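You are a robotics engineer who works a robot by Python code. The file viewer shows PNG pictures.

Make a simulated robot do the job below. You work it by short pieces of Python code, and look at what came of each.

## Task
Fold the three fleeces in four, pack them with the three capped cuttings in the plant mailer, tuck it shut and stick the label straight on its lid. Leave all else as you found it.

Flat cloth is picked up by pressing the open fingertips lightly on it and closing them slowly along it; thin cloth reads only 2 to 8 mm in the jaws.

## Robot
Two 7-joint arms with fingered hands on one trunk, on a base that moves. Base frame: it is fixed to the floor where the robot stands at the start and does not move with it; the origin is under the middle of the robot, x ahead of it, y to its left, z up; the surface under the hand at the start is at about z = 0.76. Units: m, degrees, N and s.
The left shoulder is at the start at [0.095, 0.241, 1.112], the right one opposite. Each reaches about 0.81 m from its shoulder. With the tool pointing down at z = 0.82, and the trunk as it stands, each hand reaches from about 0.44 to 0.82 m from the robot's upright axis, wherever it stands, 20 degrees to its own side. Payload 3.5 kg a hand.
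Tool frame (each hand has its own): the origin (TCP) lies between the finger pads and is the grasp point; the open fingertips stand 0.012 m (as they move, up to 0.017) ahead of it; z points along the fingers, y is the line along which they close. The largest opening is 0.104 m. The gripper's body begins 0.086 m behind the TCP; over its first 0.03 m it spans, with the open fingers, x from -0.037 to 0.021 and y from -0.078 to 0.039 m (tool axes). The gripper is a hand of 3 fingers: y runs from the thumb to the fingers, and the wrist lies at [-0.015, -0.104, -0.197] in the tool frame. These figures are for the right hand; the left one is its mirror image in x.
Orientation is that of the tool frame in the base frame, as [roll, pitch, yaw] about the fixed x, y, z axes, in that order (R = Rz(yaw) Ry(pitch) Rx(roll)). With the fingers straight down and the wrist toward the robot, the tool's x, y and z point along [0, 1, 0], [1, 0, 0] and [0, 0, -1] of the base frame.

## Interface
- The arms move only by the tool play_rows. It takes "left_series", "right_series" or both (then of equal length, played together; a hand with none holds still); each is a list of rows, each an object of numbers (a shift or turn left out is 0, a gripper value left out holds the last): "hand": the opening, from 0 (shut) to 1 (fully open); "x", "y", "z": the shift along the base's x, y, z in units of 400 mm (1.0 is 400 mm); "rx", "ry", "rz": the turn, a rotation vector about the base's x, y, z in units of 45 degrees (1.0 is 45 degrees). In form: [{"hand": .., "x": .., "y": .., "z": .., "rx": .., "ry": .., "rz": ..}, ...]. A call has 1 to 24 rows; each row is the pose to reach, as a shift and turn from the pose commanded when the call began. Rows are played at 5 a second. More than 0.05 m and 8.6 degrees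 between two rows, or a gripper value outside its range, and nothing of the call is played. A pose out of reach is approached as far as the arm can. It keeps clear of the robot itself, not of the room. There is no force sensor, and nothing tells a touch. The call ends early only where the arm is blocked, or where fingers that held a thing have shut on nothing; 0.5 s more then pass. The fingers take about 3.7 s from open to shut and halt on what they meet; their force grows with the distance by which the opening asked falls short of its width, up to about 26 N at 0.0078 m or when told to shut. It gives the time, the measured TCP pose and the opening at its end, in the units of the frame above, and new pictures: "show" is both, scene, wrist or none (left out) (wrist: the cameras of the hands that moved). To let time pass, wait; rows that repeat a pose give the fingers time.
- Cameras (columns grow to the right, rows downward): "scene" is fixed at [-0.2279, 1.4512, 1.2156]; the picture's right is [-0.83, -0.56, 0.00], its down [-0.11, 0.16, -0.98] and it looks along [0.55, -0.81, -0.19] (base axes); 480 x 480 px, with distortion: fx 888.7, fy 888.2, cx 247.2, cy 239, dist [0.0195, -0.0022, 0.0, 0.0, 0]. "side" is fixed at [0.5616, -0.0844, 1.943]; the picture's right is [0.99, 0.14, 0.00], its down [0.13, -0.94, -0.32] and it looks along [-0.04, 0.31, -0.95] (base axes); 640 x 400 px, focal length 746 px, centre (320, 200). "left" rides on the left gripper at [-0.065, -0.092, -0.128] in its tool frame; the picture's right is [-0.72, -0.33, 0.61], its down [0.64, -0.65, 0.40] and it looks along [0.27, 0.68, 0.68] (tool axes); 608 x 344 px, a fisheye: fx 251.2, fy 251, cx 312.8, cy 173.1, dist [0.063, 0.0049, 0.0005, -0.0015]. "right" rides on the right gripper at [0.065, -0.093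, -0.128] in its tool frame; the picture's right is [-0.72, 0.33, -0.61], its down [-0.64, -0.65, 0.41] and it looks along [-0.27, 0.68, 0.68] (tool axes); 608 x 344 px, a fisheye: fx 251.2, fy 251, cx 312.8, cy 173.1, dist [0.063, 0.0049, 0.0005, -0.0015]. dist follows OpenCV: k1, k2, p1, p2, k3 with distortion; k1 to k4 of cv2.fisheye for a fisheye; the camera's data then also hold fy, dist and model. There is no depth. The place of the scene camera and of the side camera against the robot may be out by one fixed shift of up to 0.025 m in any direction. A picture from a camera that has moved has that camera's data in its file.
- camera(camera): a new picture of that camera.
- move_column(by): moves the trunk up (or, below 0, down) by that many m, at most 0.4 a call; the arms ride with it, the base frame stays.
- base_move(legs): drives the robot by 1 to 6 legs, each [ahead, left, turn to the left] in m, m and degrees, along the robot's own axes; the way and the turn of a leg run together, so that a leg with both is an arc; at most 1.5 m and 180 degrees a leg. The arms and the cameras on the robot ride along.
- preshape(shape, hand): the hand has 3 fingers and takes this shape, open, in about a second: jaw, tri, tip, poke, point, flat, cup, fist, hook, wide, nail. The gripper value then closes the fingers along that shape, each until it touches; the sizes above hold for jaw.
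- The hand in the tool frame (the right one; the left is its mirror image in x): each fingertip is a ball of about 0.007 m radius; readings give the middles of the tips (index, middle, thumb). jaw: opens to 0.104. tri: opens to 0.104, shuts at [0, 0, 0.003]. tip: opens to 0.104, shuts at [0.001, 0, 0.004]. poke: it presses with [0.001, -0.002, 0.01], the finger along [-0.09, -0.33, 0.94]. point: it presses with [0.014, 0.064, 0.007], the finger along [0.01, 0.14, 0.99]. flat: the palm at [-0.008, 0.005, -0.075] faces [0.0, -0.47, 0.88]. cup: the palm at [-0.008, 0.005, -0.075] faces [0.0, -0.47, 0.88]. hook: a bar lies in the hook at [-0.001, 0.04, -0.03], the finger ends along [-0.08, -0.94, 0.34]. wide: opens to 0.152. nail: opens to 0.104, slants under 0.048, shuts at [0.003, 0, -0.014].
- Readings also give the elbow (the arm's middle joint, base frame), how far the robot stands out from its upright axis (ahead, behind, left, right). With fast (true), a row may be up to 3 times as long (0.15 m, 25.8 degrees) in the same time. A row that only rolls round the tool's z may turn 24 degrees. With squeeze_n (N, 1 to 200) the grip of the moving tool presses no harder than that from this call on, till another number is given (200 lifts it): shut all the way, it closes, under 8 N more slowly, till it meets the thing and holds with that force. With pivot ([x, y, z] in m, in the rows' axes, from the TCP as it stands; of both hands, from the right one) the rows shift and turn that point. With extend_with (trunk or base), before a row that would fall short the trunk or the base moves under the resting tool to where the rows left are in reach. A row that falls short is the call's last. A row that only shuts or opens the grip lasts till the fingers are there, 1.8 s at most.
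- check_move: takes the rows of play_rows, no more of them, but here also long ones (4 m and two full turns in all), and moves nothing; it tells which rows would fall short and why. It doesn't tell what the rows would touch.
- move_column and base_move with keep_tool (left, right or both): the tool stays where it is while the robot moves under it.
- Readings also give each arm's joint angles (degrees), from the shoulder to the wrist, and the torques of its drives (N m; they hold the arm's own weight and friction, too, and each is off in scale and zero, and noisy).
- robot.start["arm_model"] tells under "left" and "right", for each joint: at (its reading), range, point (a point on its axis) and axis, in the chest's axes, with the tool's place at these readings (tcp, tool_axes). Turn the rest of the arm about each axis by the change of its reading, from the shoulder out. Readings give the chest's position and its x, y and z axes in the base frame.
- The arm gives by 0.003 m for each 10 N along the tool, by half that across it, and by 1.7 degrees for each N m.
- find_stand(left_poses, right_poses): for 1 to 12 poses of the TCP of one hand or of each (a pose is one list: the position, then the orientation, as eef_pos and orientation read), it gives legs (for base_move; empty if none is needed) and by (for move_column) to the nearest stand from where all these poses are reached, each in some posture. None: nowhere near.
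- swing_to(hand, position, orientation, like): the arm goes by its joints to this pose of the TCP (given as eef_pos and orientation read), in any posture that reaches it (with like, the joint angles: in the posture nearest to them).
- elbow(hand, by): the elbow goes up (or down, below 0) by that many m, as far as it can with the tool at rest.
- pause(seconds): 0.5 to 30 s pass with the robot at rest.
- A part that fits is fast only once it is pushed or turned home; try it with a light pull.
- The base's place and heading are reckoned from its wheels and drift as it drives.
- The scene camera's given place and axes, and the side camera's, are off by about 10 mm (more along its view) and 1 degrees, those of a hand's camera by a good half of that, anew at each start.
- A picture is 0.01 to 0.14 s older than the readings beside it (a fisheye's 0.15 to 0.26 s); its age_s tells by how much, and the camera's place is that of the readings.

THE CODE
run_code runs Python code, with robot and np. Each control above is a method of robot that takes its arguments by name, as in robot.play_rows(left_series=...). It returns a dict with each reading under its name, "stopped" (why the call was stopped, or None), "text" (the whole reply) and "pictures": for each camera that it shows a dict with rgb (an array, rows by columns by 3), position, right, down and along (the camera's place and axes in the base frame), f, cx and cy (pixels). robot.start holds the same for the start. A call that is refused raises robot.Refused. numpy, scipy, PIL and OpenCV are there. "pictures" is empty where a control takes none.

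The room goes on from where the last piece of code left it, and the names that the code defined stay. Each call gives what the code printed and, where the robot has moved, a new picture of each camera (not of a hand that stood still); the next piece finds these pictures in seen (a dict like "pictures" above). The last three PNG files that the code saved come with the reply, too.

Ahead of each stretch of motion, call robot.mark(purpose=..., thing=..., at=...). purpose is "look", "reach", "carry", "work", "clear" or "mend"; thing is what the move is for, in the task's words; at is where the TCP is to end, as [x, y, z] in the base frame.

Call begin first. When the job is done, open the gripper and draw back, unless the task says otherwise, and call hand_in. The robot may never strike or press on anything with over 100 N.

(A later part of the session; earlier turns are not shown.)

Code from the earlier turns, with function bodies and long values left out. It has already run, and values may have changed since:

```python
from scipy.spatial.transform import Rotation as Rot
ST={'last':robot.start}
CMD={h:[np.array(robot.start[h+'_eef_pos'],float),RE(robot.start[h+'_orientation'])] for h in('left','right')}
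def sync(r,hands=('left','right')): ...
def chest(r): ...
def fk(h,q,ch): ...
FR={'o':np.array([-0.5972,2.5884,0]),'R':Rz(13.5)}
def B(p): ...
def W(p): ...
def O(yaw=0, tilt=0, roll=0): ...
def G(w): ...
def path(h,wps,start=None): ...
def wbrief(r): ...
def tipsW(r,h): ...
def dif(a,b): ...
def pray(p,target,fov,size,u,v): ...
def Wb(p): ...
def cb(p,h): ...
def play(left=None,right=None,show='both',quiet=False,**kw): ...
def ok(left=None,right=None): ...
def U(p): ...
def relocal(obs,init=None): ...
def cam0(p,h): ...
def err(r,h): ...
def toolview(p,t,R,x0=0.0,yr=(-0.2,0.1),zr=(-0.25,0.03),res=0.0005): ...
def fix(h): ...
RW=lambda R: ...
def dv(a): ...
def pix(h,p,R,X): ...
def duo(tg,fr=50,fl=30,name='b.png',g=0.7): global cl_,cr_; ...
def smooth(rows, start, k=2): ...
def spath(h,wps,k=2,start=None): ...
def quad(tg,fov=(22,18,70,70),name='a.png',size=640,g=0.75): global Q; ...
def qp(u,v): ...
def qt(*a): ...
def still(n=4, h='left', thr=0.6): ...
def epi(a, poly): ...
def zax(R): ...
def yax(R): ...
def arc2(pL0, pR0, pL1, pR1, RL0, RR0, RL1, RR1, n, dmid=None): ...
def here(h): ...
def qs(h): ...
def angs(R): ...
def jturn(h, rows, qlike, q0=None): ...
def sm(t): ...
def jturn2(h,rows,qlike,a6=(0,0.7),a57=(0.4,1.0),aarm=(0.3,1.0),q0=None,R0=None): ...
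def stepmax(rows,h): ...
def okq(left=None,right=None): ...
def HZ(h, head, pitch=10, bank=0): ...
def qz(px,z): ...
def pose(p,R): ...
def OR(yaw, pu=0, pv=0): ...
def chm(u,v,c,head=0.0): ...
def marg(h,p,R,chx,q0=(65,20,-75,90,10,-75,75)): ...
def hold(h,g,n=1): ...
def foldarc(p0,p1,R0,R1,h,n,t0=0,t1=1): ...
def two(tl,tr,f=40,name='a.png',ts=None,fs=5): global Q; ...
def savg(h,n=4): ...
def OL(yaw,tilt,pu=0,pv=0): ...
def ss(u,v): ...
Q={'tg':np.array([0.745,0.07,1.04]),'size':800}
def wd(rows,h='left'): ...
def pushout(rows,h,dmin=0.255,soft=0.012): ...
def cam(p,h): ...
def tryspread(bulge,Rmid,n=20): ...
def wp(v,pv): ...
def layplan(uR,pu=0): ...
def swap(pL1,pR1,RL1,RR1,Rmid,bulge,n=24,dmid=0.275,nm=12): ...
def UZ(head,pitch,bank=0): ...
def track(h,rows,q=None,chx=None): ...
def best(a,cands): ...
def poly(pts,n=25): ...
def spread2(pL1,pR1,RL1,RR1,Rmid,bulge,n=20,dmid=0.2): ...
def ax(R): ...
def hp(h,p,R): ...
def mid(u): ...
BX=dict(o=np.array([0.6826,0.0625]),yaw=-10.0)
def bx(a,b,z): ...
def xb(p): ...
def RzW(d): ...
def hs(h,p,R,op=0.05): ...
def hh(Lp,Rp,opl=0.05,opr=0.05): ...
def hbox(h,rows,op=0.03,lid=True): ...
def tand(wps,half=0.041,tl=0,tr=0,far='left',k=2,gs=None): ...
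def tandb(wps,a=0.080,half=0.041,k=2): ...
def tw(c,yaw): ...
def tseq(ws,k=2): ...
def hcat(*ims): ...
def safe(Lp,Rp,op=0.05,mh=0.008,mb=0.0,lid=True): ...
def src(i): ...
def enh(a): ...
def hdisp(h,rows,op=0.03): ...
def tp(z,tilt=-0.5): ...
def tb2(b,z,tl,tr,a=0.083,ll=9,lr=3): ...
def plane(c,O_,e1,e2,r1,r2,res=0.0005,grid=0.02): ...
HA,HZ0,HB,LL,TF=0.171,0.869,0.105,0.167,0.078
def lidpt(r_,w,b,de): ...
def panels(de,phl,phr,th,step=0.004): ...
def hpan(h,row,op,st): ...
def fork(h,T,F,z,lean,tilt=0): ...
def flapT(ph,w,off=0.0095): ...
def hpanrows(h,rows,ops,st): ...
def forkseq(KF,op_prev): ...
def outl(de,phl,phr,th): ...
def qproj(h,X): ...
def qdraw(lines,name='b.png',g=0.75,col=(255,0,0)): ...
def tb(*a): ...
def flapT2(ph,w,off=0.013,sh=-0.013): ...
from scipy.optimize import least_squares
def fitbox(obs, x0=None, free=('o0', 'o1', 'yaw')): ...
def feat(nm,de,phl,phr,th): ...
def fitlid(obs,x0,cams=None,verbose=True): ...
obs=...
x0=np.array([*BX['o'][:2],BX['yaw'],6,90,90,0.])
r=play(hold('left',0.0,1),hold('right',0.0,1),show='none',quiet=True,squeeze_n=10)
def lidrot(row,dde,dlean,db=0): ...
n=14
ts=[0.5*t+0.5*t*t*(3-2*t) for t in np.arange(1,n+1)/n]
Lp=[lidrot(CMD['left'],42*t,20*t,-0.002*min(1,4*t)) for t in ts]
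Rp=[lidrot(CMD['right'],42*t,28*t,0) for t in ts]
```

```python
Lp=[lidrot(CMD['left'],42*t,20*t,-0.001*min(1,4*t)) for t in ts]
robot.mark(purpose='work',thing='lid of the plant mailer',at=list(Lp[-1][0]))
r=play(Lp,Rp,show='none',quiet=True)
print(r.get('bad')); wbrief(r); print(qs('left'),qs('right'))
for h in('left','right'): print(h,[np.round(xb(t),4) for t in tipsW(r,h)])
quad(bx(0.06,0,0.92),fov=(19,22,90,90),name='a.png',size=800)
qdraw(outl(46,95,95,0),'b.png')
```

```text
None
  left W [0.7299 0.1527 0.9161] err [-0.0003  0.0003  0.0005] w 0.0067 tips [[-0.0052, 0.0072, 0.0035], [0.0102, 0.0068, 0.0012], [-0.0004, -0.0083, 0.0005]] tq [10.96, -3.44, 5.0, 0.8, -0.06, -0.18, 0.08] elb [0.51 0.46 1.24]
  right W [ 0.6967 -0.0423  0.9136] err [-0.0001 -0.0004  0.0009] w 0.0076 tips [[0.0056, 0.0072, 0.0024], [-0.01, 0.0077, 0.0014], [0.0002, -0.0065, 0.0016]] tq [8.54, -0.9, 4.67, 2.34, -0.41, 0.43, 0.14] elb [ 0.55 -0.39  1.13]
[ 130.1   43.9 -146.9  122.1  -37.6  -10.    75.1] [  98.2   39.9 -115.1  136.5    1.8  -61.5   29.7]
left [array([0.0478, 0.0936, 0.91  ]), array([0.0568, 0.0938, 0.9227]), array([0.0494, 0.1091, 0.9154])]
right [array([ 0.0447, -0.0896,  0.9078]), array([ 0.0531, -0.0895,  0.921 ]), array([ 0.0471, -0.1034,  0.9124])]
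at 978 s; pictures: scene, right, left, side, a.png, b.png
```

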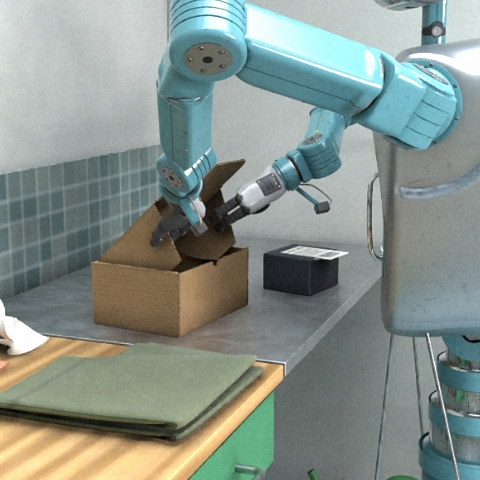

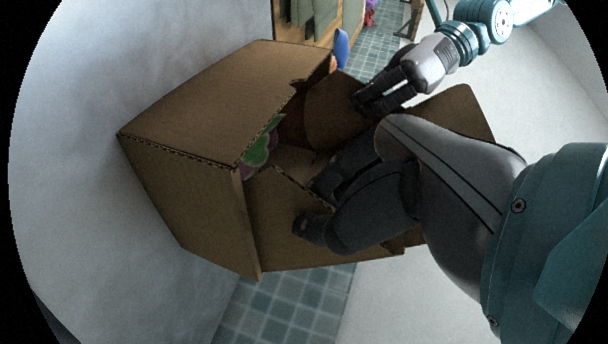

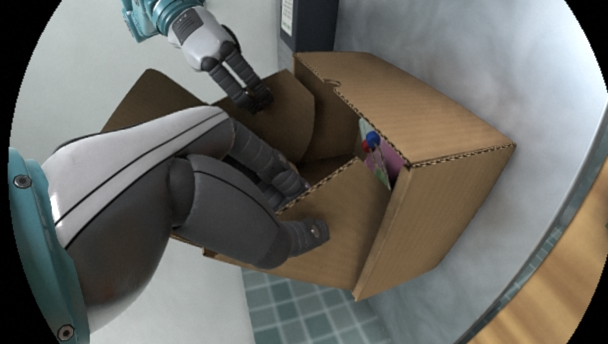

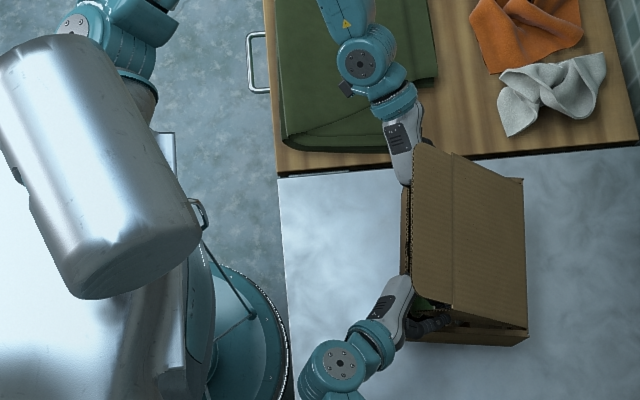

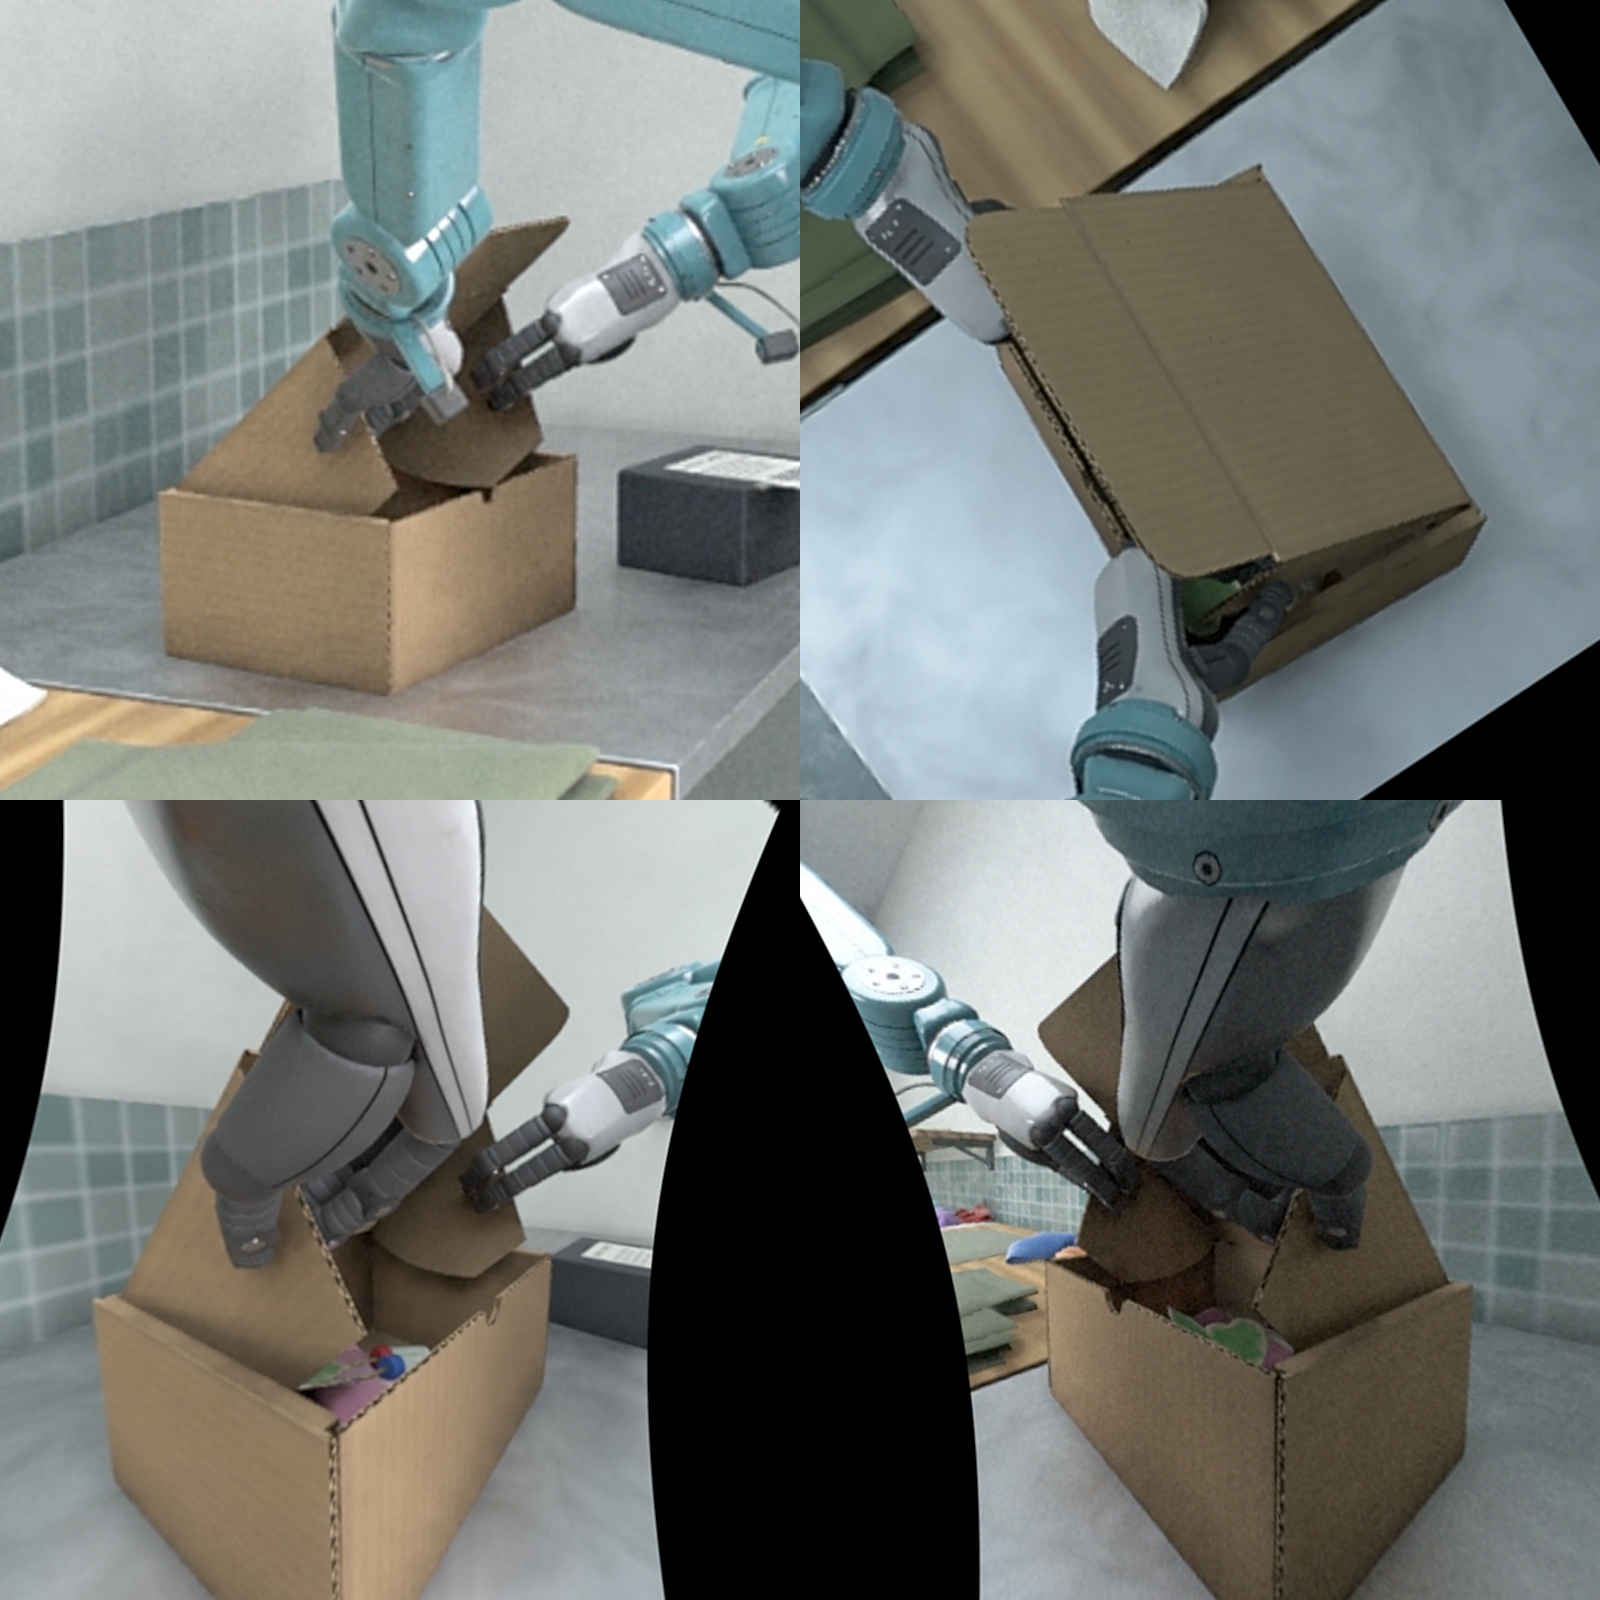

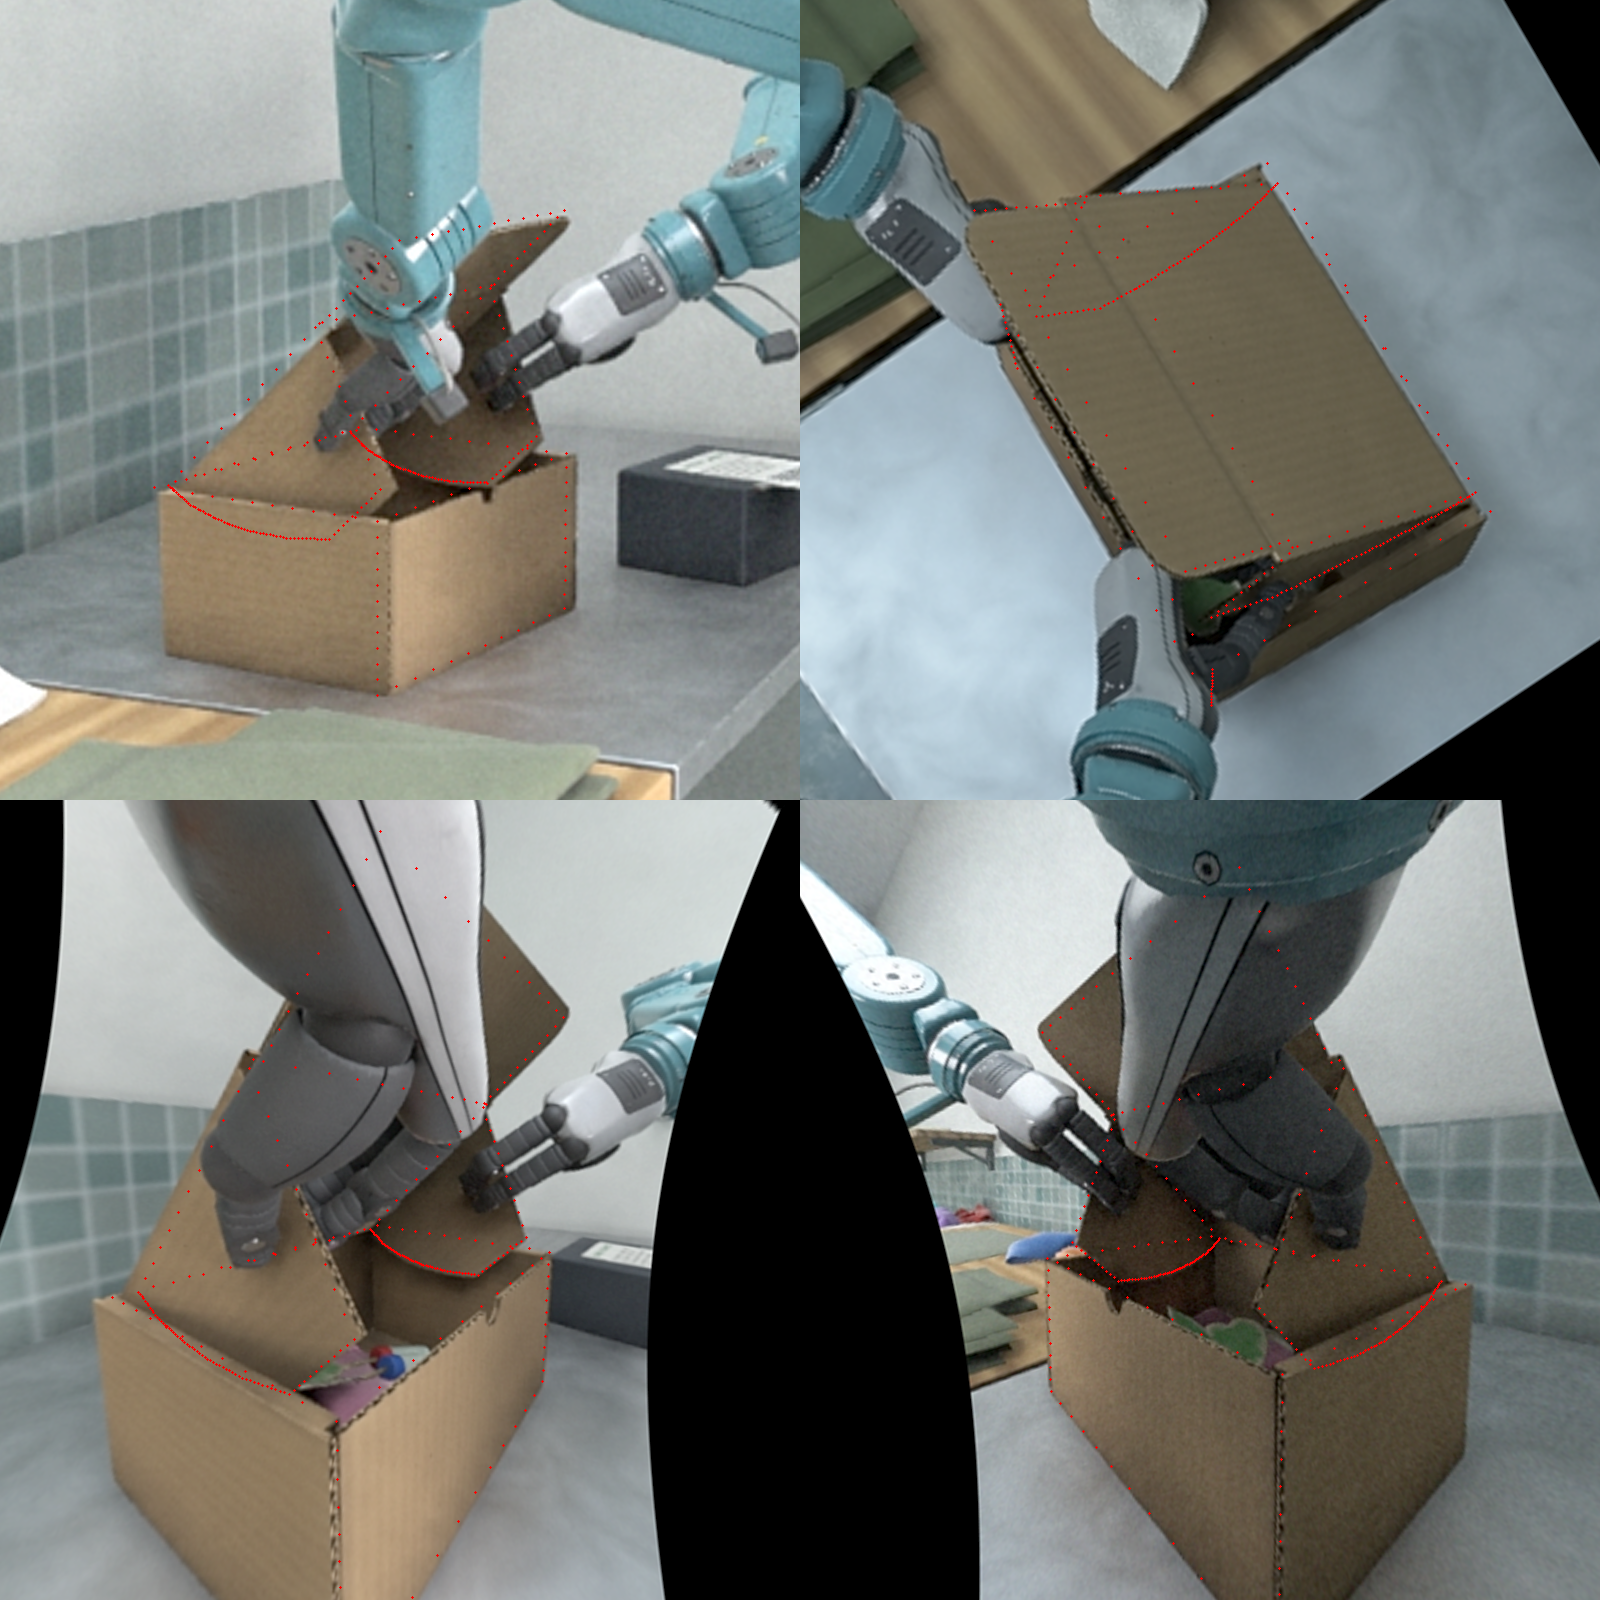

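```python
for dl in(0,10,20,30,40):
    x=lidrot(CMD['left'],0,dl)
    print(46+dl,[(th,hpan('left',x,0.004,(46,95,95,th))['tuck']) for th in(0,20,35,50,60,70)],hbox('left',[x],0.004,False))
def RB(tau,roll=0): return RzW(BX['yaw'])*O(0,tau,roll)
def tuckpt(de,th,s,b,off=0):
    t=np.radians(th); return lidpt(LL+s*np.cos(t)+off*np.sin(t),s*np.sin(t)-off*np.cos(t),b,de)
print(ax(RB(40,30)).round(2))
for roll in(0,20,35,-20):
    print('roll',roll)
    ps=[dict(p=bx(-0.03,-0.11,0.97),R=CMD['right'][1])]
    rows=path('right',ps)
    for de,th,tau in((46,0,40),(46,30,56),(46,60,72),(46,105,60),(62,105,60)):
        rows+=path('right',[dict(p=bx(*tuckpt(de,th,0.06,-0.015)),R=RB(tau,roll))],start=rows[-1])
        t=track('right',rows)[-1]; print('  ',de,th,tau,np.round(t[0]),np.round(t[1],4),t[2].round(2),t[3].round(2),hdisp('right',[rows[-1]],0.01))
```

```text
46 [(0, (0.015, 14)), (20, (-0.008, 14)), (35, (-0.024, 14)), (50, (-0.013, 14)), (60, (-0.012, 9)), (70, (-0.01, 8))] [0.033]
56 [(0, (0.029, 6)), (20, (0.01, 14)), (35, (-0.01, 14)), (50, (-0.019, 14)), (60, (-0.009, 14)), (70, (-0.009, 8))] [0.033]
66 [(0, (0.035, 6)), (20, (0.028, 14)), (35, (0.008, 14)), (50, (-0.007, 14)), (60, (-0.012, 10)), (70, (-0.005, 8))] [0.033]
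76 [(0, (0.04, 4)), (20, (0.04, 4)), (35, (0.026, 14)), (50, (0.008, 10)), (60, (-0.004, 10)), (70, (-0.005, 10))] [0.03]
86 [(0, (0.042, 4)), (20, (0.042, 4)), (35, (0.042, 6)), (50, (0.023, 10)), (60, (0.011, 10)), (70, (0.004, 10))] [0.025]
[[-0.19  0.9   0.38]
 [ 0.76 -0.12  0.64]
 [ 0.63  0.41 -0.66]]
roll 0
   46 0 40 [ 125.   -8. -112.  124.   48. -115.  139.] 0.0 [ 0.57 -0.15  1.27] [0.46 0.06 1.11] [0.276]
   46 30 56 [ 132.  -23. -126.  124.   51. -115.  158.] 0.0209 [ 0.54 -0.08  1.28] [0.45 0.05 1.05] [0.25]
   46 60 72 [ 127.  -23. -135.  122.   39. -115.  158.] 0.0727 [ 0.55 -0.08  1.25] [0.47 0.03 1.01] [0.207]
   46 105 60 [ 117.  -23. -139.  115.   37. -115.  157.] 0.0323 [ 0.57 -0.08  1.21] [0.48 0.05 0.97] [0.199]
   62 105 60 [ 109.  -23. -142.  110.   33. -115.  157.] 0.0427 [ 0.57 -0.08  1.17] [0.48 0.04 0.94] [0.184]
roll 20
   46 0 40 [ 106.   10. -106.  136.   12. -115.  127.] 0.0 [ 0.6  -0.24  1.17] [ 0.47 -0.01  1.1 ] [0.258]
   46 30 56 [ 132.  -22. -135.  133.   33. -115.  172.] 0.0119 [ 0.54 -0.08  1.28] [ 0.44 -0.    1.03] [0.2]
   46 60 72 [ 127.  -23. -145.  128.   22. -115.  169.] 0.0594 [ 0.55 -0.08  1.25] [ 0.47 -0.02  0.99] [0.146]
   46 105 60 [ 118.  -23. -147.  121.   23. -115.  172.] 0.0212 [ 0.57 -0.08  1.21] [ 0.48 -0.    0.96] [0.139]
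   62 105 60 [ 109.  -20. -147.  117.   17. -115.  166.] 0.0351 [ 0.58 -0.1   1.17] [0.47 0.   0.93] [0.126]
roll 35
   46 0 40 [  89.   24. -100.  141.  -10. -100.  118.] 0.0 [ 0.59 -0.31  1.09] [ 0.48 -0.05  1.08] [0.217]
   46 30 56 [  86.   19. -116.  136.  -37. -106.  118.] 0.0 [ 0.58 -0.29  1.06] [ 0.45 -0.05  1.  ] [0.156]
   46 60 72 [  82.   15. -129.  123.  -57. -109.  119.] 0.0 [ 0.58 -0.27  1.04] [ 0.46 -0.05  0.92] [0.097]
   46 105 60 [  81.   19. -125.  121.  -47. -101.  128.] 0.0 [ 0.58 -0.29  1.04] [ 0.48 -0.05  0.92] [0.09]
   62 105 60 [  76.   16. -128.  115.  -51. -102.  131.] 0.0 [ 0.57 -0.28  1.01] [ 0.47 -0.05  0.87] [0.075]
roll -20
   46 0 40 [ 132.  -21. -116.  108.   67. -115.  131.] 0.0 [ 0.54 -0.08  1.28] [0.48 0.13 1.11] [0.275]
   46 30 56 [ 132.  -23. -122.  114.   62. -115.  143.] 0.0455 [ 0.54 -0.07  1.28] [0.47 0.1  1.07] [0.257]
   46 60 72 [ 127.  -23. -130.  115.   53. -115.  148.] 0.0946 [ 0.55 -0.08  1.26] [0.48 0.07 1.03] [0.239]
   46 105 60 [ 116.  -23. -133.  105.   49. -115.  143.] 0.0558 [ 0.57 -0.08  1.21] [0.5  0.09 0.99] [0.227]
   62 105 60 [ 108.  -23. -136.  102.   44. -115.  143.] 0.0657 [ 0.57 -0.08  1.17] [0.5  0.09 0.95] [0.211]
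at 978 s; pictures: none, as the robot has not moved
```

```python
ch=chest(ST['last']); print(ch)
def chs(du,dv=0,dz=0):
    c=chest(ST['last']); return (np.array(c[0])+FR['R'].apply([du,dv,dz]),)+tuple(c[1:])
for du,dv,dz in((-0.10,0,0),(-0.15,0,0),(-0.15,0.06,0),(-0.2,0,0)):
  for roll in(0,20):
    print('stand',du,dv,dz,'roll',roll)
    c=chs(du,dv,dz)
    rows=path('right',[dict(p=bx(-0.03+du,-0.11,0.97),R=CMD['right'][1])])
    for de,th,tau in((46,0,40),(46,60,72),(62,105,60)):
        rows+=path('right',[dict(p=bx(*tuckpt(de,th,0.06,-0.015)),R=RB(tau,roll))],start=rows[-1])
        t=track('right',rows,chx=c)[-1]; print('  ',de,th,tau,np.round(t[0]),np.round(t[1],4),t[2].round(2),t[3].round(2))
  rows=[lidrot(CMD['left'],0,0)]*3+[lidrot(CMD['left'],0,d) for d in range(5,41,5)]
  tt=track('left',rows,chx=c)
  for t in(tt[2],tt[-1]): print('   L',np.round(t[0]),np.round(t[1],4),t[2].round(2),t[3].round(2))
```

```text
(array([0.2514, 0.0727, 1.1526]), array([[ 0.9588, -0.2277,  0.1695],
       [ 0.2242,  0.9737,  0.0397],
       [-0.1741,  0.    ,  0.9847]]))
stand -0.1 0 0 roll 0
   46 0 40 [  96.    6.  -94.  109.   10. -112.   99.] 0.0 [ 0.51 -0.22  1.13] [0.46 0.06 1.11]
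   46 60 72 [  75.    2. -109.   97.  -43. -115.   98.] 0.0 [ 0.47 -0.2   1.01] [0.44 0.07 0.93]
   62 105 60 [  69.    3. -106.   90.  -36. -107.  104.] 0.0 [ 0.46 -0.2   0.98] [0.45 0.06 0.9 ]
stand -0.1 0 0 roll 20
   46 0 40 [ 96.  18. -97. 120.   4. -94. 111.] 0.0 [ 0.5  -0.28  1.13] [ 0.47 -0.01  1.1 ]
   46 60 72 [  87.    9. -123.  107.  -39. -108.  120.] 0.0 [ 0.49 -0.24  1.07] [ 0.44 -0.    0.92]
   62 105 60 [  80.   10. -121.   99.  -33.  -99.  128.] 0.0 [ 0.48 -0.24  1.03] [ 0.46 -0.    0.89]
   L [ 126.   31. -147.   96. -120.  -13.  166.] 0.0 [0.45 0.41 1.24] [0.62 0.28 1.06]
   L [  49.   48.  -61.  102. -164.   -2.  132.] 0.0 [0.35 0.47 0.99] [0.56 0.29 0.95]
stand -0.15 0 0 roll 0
   46 0 40 [  96.    6.  -93.   99.   10. -102.   96.] 0.0 [ 0.46 -0.22  1.13] [0.46 0.06 1.11]
   46 60 72 [  87.   -2. -119.   88.  -24. -113.  113.] 0.0 [ 0.44 -0.18  1.07] [0.44 0.07 0.93]
   62 105 60 [  80.   -2. -117.   80.  -19. -103.  117.] 0.0 [ 0.43 -0.18  1.04] [0.45 0.06 0.9 ]
stand -0.15 0 0 roll 20
   46 0 40 [ 94.  19. -94. 110.   4. -84. 108.] 0.0 [ 0.45 -0.28  1.12] [ 0.47 -0.01  1.1 ]
   46 60 72 [  84.   12. -115.   98.  -41.  -95.  121.] 0.0 [ 0.44 -0.25  1.05] [ 0.44 -0.    0.92]
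   62 105 60 [  78.   11. -114.   90.  -35.  -87.  128.] 0.0 [ 0.43 -0.25  1.02] [ 0.46 -0.    0.89]
   L [ 108.   36. -119.   81.  -28.   18.   61.] 0.0 [0.41 0.43 1.17] [0.62 0.28 1.06]
   L [ 51.  40. -55.  89. -47.  10.  12.] 0.0 [0.32 0.44 0.97] [0.56 0.29 0.95]
stand -0.15 0.06 0 roll 0
   46 0 40 [ 106.   16. -104.  110.   17.  -98.  106.] 0.0 [ 0.45 -0.21  1.17] [0.46 0.06 1.11]
   46 60 72 [  91.    7. -123.   99.  -25. -115.  117.] 0.0 [ 0.45 -0.17  1.08] [0.44 0.07 0.93]
   62 105 60 [  84.    8. -121.   91.  -19. -104.  121.] 0.0 [ 0.44 -0.17  1.05] [0.45 0.06 0.9 ]
stand -0.15 0.06 0 roll 20
   46 0 40 [ 104.   29. -105.  118.    6.  -79.  117.] 0.0 [ 0.43 -0.28  1.16] [ 0.47 -0.01  1.1 ]
   46 60 72 [  89.   20. -123.  105.  -41.  -98.  127.] 0.0 [ 0.44 -0.24  1.08] [ 0.44 -0.    0.92]
   62 105 60 [  84.   19. -122.   97.  -35.  -89.  134.] 0.0 [ 0.43 -0.23  1.05] [ 0.46 -0.    0.89]
   L [ 109.   28. -122.   80.  -30.   12.   69.] 0.0 [0.43 0.45 1.18] [0.62 0.28 1.06]
   L [ 77.  37. -96.  89. -82. -17.  67.] 0.0 [0.38 0.49 1.05] [0.56 0.29 0.95]
stand -0.2 0 0 roll 0
   46 0 40 [ 96.   5. -92.  88.   9. -92.  93.] 0.0 [ 0.4  -0.21  1.13] [0.46 0.06 1.11]
   46 60 72 [  85.   -2. -115.   77.  -26. -102.  114.] 0.0 [ 0.39 -0.18  1.06] [0.44 0.07 0.93]
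   62 105 60 [  79.   -3. -113.   68.  -21.  -91.  117.] 0.0 [ 0.38 -0.17  1.03] [0.45 0.06 0.9 ]
stand -0.2 0 0 roll 20
   46 0 40 [ 93.  17. -91.  99.   3. -74. 104.] 0.0 [ 0.4  -0.28  1.11] [ 0.47 -0.01  1.1 ]
   46 60 72 [  81.   12. -109.   87.  -44.  -84.  123.] 0.0 [ 0.38 -0.25  1.04] [ 0.44 -0.    0.92]
   62 105 60 [  76.   10. -108.   78.  -38.  -76.  129.] 0.0 [ 0.37 -0.24  1.02] [ 0.46 -0.    0.89]
   L [ 103.   28. -115.   61.  -21.   28.   53.] 0.0 [0.38 0.39 1.15] [0.62 0.28 1.06]
   L [ 59.  34. -59.  73. -30.  16.  -3.] 0.0 [0.31 0.41 0.99] [0.56 0.29 0.95]
at 978 s; pictures: none, as the robot has not moved
```

```python
r0=ST['last']
robot.mark(purpose='clear',thing='right dust flap of the plant mailer',at=list(CMD['right'][0]))
r=play(None,hold('right',G(0.03),1),show='none',quiet=True)
print(r.get('bad')); wbrief(r0); wbrief(r)
def jac(h,q,ch):
    P0,T0,_=fk(h,q,ch); J=[]
    for i in range(7):
        qq=np.array(q,float); qq[i]+=0.1; P,T,_=fk(h,qq,ch); J.append(np.r_[P-P0,(T*T0.inv()).as_rotvec()]/np.radians(0.1))
    return np.array(J).T
def dforce(h,ra,rb):
    J=jac(h,np.array(rb[h+'_joint angles']),chest(rb)); dt=np.array(rb[h+'_joint torques'])-np.array(ra[h+'_joint torques'])
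    w=np.array([1,1,1,1,3,3,3.]); F=np.linalg.lstsq(J[:3].T*w[:,None],dt*w,rcond=None)[0]
    F=FR['R'].inv().apply(F); t=np.radians(BX['yaw'])
    return np.round([F[0]*np.cos(t)+F[1]*np.sin(t),-F[0]*np.sin(t)+F[1]*np.cos(t),F[2]],2),dt.round(2)
for h in('left','right'): print(h,dforce(h,r0,r))
quad(bx(0.06,0,0.92),fov=(19,22,90,90),name='a.png',size=700)
qdraw(outl(46,95,90,0),'a.png')
```

```text
None
  left W [0.7299 0.1527 0.9161] err [-0.0003  0.0003  0.0005] w 0.0067 tips [[-0.0052, 0.0072, 0.0035], [0.0102, 0.0068, 0.0012], [-0.0004, -0.0083, 0.0005]] tq [10.96, -3.44, 5.0, 0.8, -0.06, -0.18, 0.08] elb [0.51 0.46 1.24]
  right W [ 0.6967 -0.0423  0.9136] err [-0.0001 -0.0004  0.0009] w 0.0076 tips [[0.0056, 0.0072, 0.0024], [-0.01, 0.0077, 0.0014], [0.0002, -0.0065, 0.0016]] tq [8.54, -0.9, 4.67, 2.34, -0.41, 0.43, 0.14] elb [ 0.55 -0.39  1.13]
  left W [0.7296 0.1522 0.9164] err [-0.0005 -0.0002  0.0008] w 0.0069 tips [[-0.0052, 0.0072, 0.0035], [0.0102, 0.0069, 0.0031], [-0.0005, -0.0077, 0.0012]] tq [10.79, -2.65, 4.55, 0.03, -0.02, -0.22, 0.11] elb [0.51 0.46 1.24]
  right W [ 0.6972 -0.0425  0.9123] err [ 0.0004 -0.0005 -0.0004] w 0.031 tips [[0.0062, 0.0223, 0.0039], [-0.0098, 0.0217, 0.0046], [-0.0002, -0.0225, 0.0031]] tq [9.44, -1.53, 5.46, 1.74, -0.59, 0.09, 0.07] elb [ 0.55 -0.39  1.13]
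left (array([ 0.05,  2.19, -0.21]), array([-0.17,  0.79, -0.45, -0.77,  0.04, -0.04,  0.03]))
right (array([1.71, 0.52, 0.73]), array([ 0.9 , -0.63,  0.79, -0.6 , -0.18, -0.34, -0.07]))
at 980 s; pictures: scene, right, side, a.png
```

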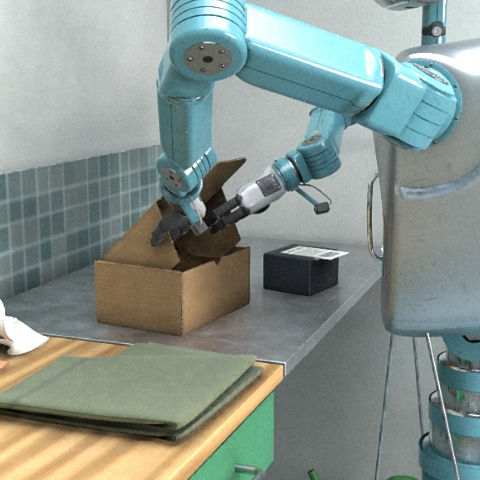

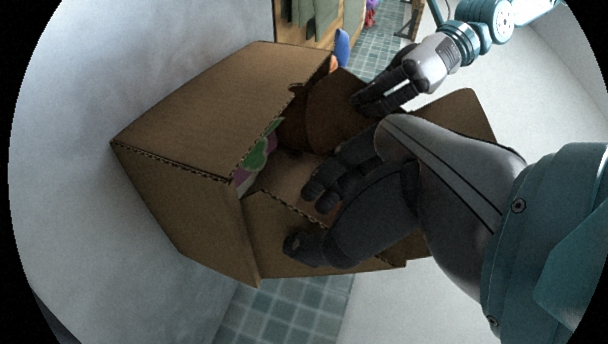

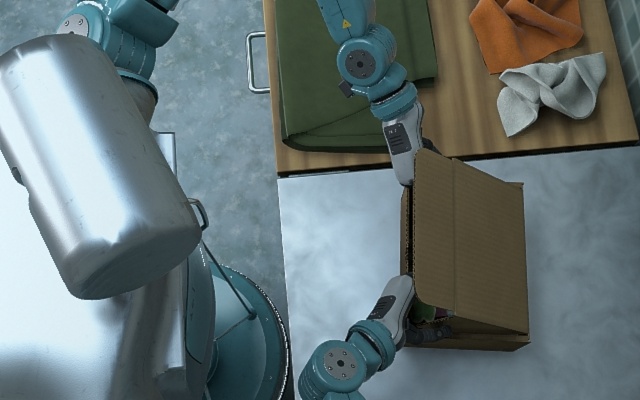

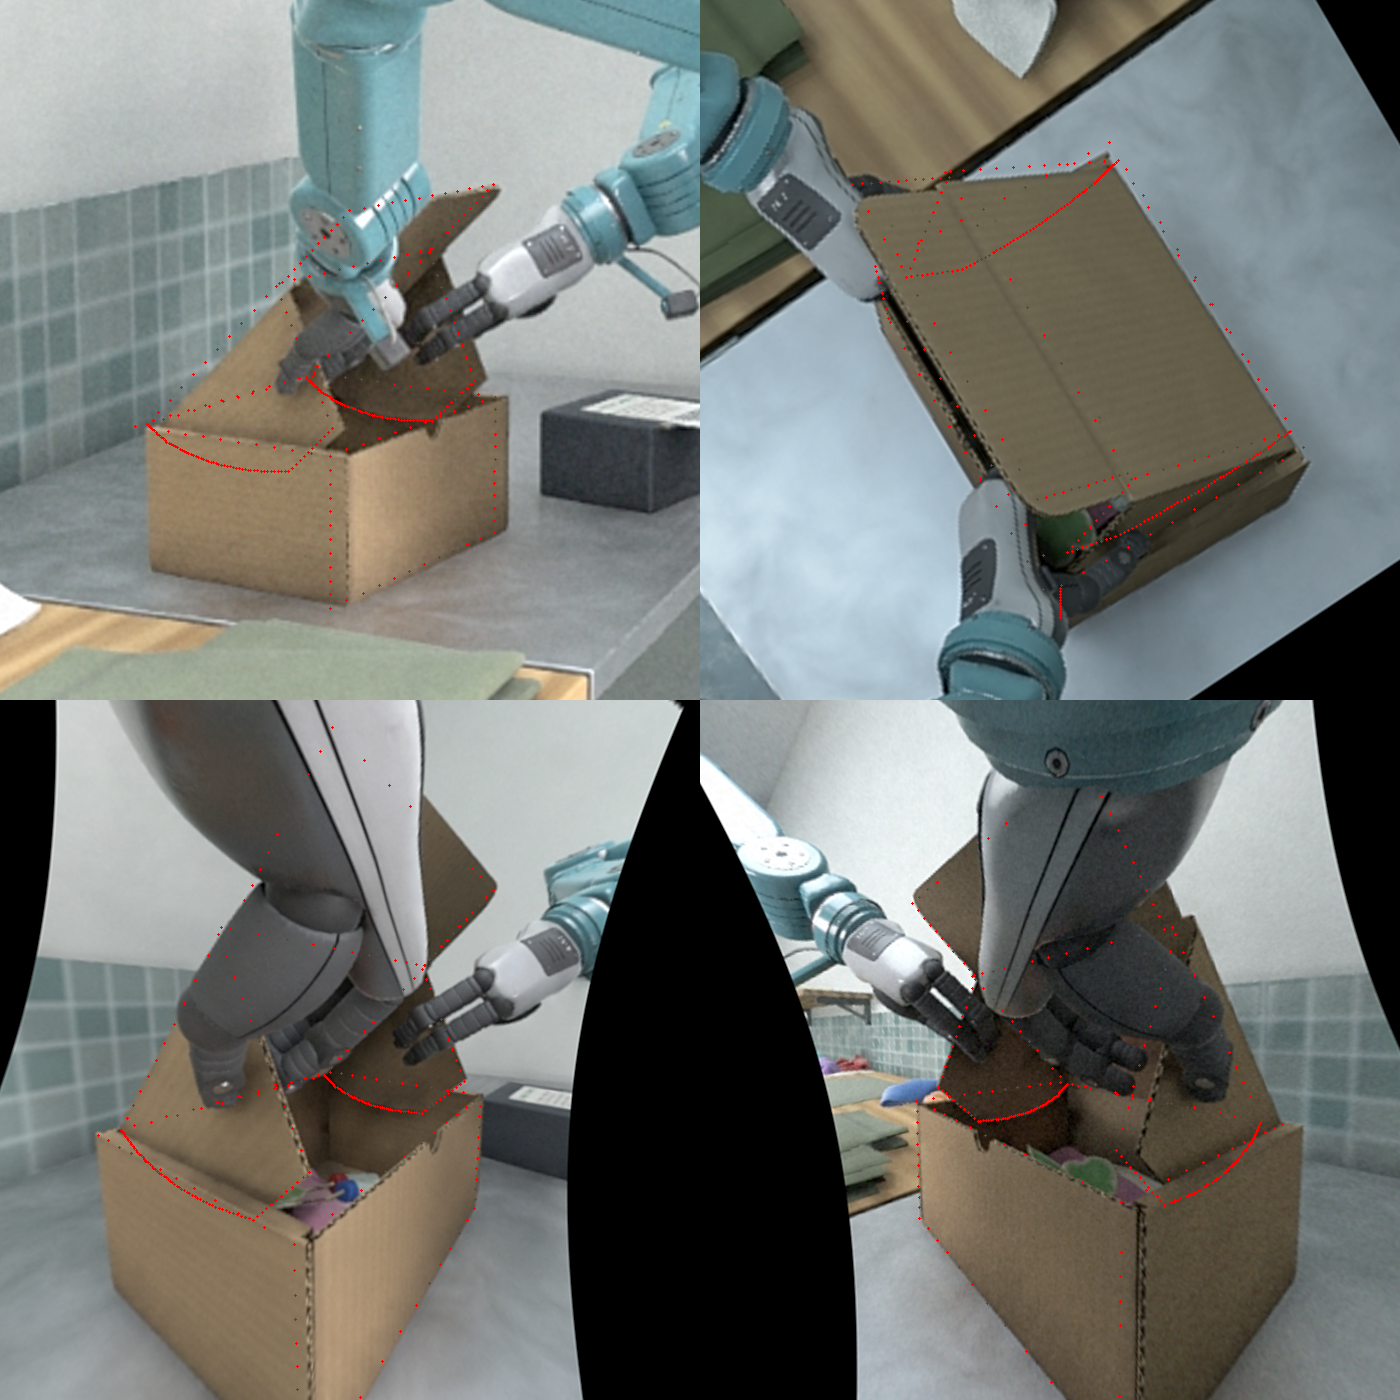

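```python
p0=here('right'); R0=CMD['right'][1]; zt=ax(R0)[2]
Rp=path('right',[dict(p=p0-0.05*zt+np.array([0,-0.004,0]),R=R0,n=3)])
print(okq(None,Rp),hbox('right',Rp,0.03,False),[hpan('right',x,0.03,(46,95,90,0))['tuck'] for x in Rp])
robot.mark(purpose='clear',thing='right dust flap of the plant mailer',at=list(Rp[-1][0]))
r=play(None,Rp,show='none',quiet=True)
assert not r.get('bad')
robot.mark(purpose='reach',thing='tuck flap of the plant mailer',at=list(B(bx(*tuckpt(46,0,0.06,-0.02)))))
Lc=list(CMD['left'])
r=robot.base_move(legs=[[-0.18,0,0]],keep_tool='left'); sync(r); ST['last']=r
print(r['stopped'],r['text'][:300]); wbrief(r); print(qs('left'),qs('right'),np.array(r['left_eef_pos'])-Lc[0],np.degrees((CMD['left'][1]*Lc[1].inv()).magnitude()))
quad(bx(0.06,0,0.92),fov=(19,22,90,70),name='a.png',size=900)
```

```text
(False, 'right hand would fall short: row 3 (row 3: joint 4 at its end (1 is at the shoulder); short by 0.01 m and 0.0 degrees; the last pose is in reach with the trunk moved by 0') [0.04  0.05  0.057] [(0.031, 6), (0.033, 4), (0.035, 4)]
None time_s: 985.9
left_eef_pos: [0.6596, 0.2981, 0.916]
left_orientation: [179.6, -45.9, 2.6]
left_width: 0.0027
left_shape: jaw
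left_fingertips: [[-0.0058, 0.0066, 0.0034], [0.0105, 0.0073, 0.0038], [-0.0006, -0.0074, 0.0025]]
left_joint angles: [101.6, 33.4, -110.7, 70.2, -33.7, 25.2, 62.5]
left_joint
  left W [0.7296 0.1533 0.916 ] err [0. 0. 0.] w 0.0027 tips [[-0.0058, 0.0066, 0.0034], [0.0105, 0.0073, 0.0038], [-0.0006, -0.0074, 0.0025]] tq [15.12, -0.12, 4.73, -1.58, 0.13, -0.31, 0.07] elb [0.38 0.41 1.15]
  right W [ 0.487  -0.0407  0.9358] err [0. 0. 0.] w 0.0305 tips [[0.0062, 0.0223, 0.0039], [-0.0098, 0.0217, 0.0046], [-0.0002, -0.0225, 0.0031]] tq [9.42, 0.01, 5.22, 1.95, -0.57, -0.09, 0.05] elb [ 0.38 -0.39  1.14]
[ 101.6   33.4 -110.7   70.2  -33.7   25.2   62.5] [  99.6   39.5 -113.2  143.7    5.   -68.7   29.1] [-0.0007  0.0009  0.0004] 0.2085847741758282
at 986 s; pictures: scene, right, left, side, a.png
```

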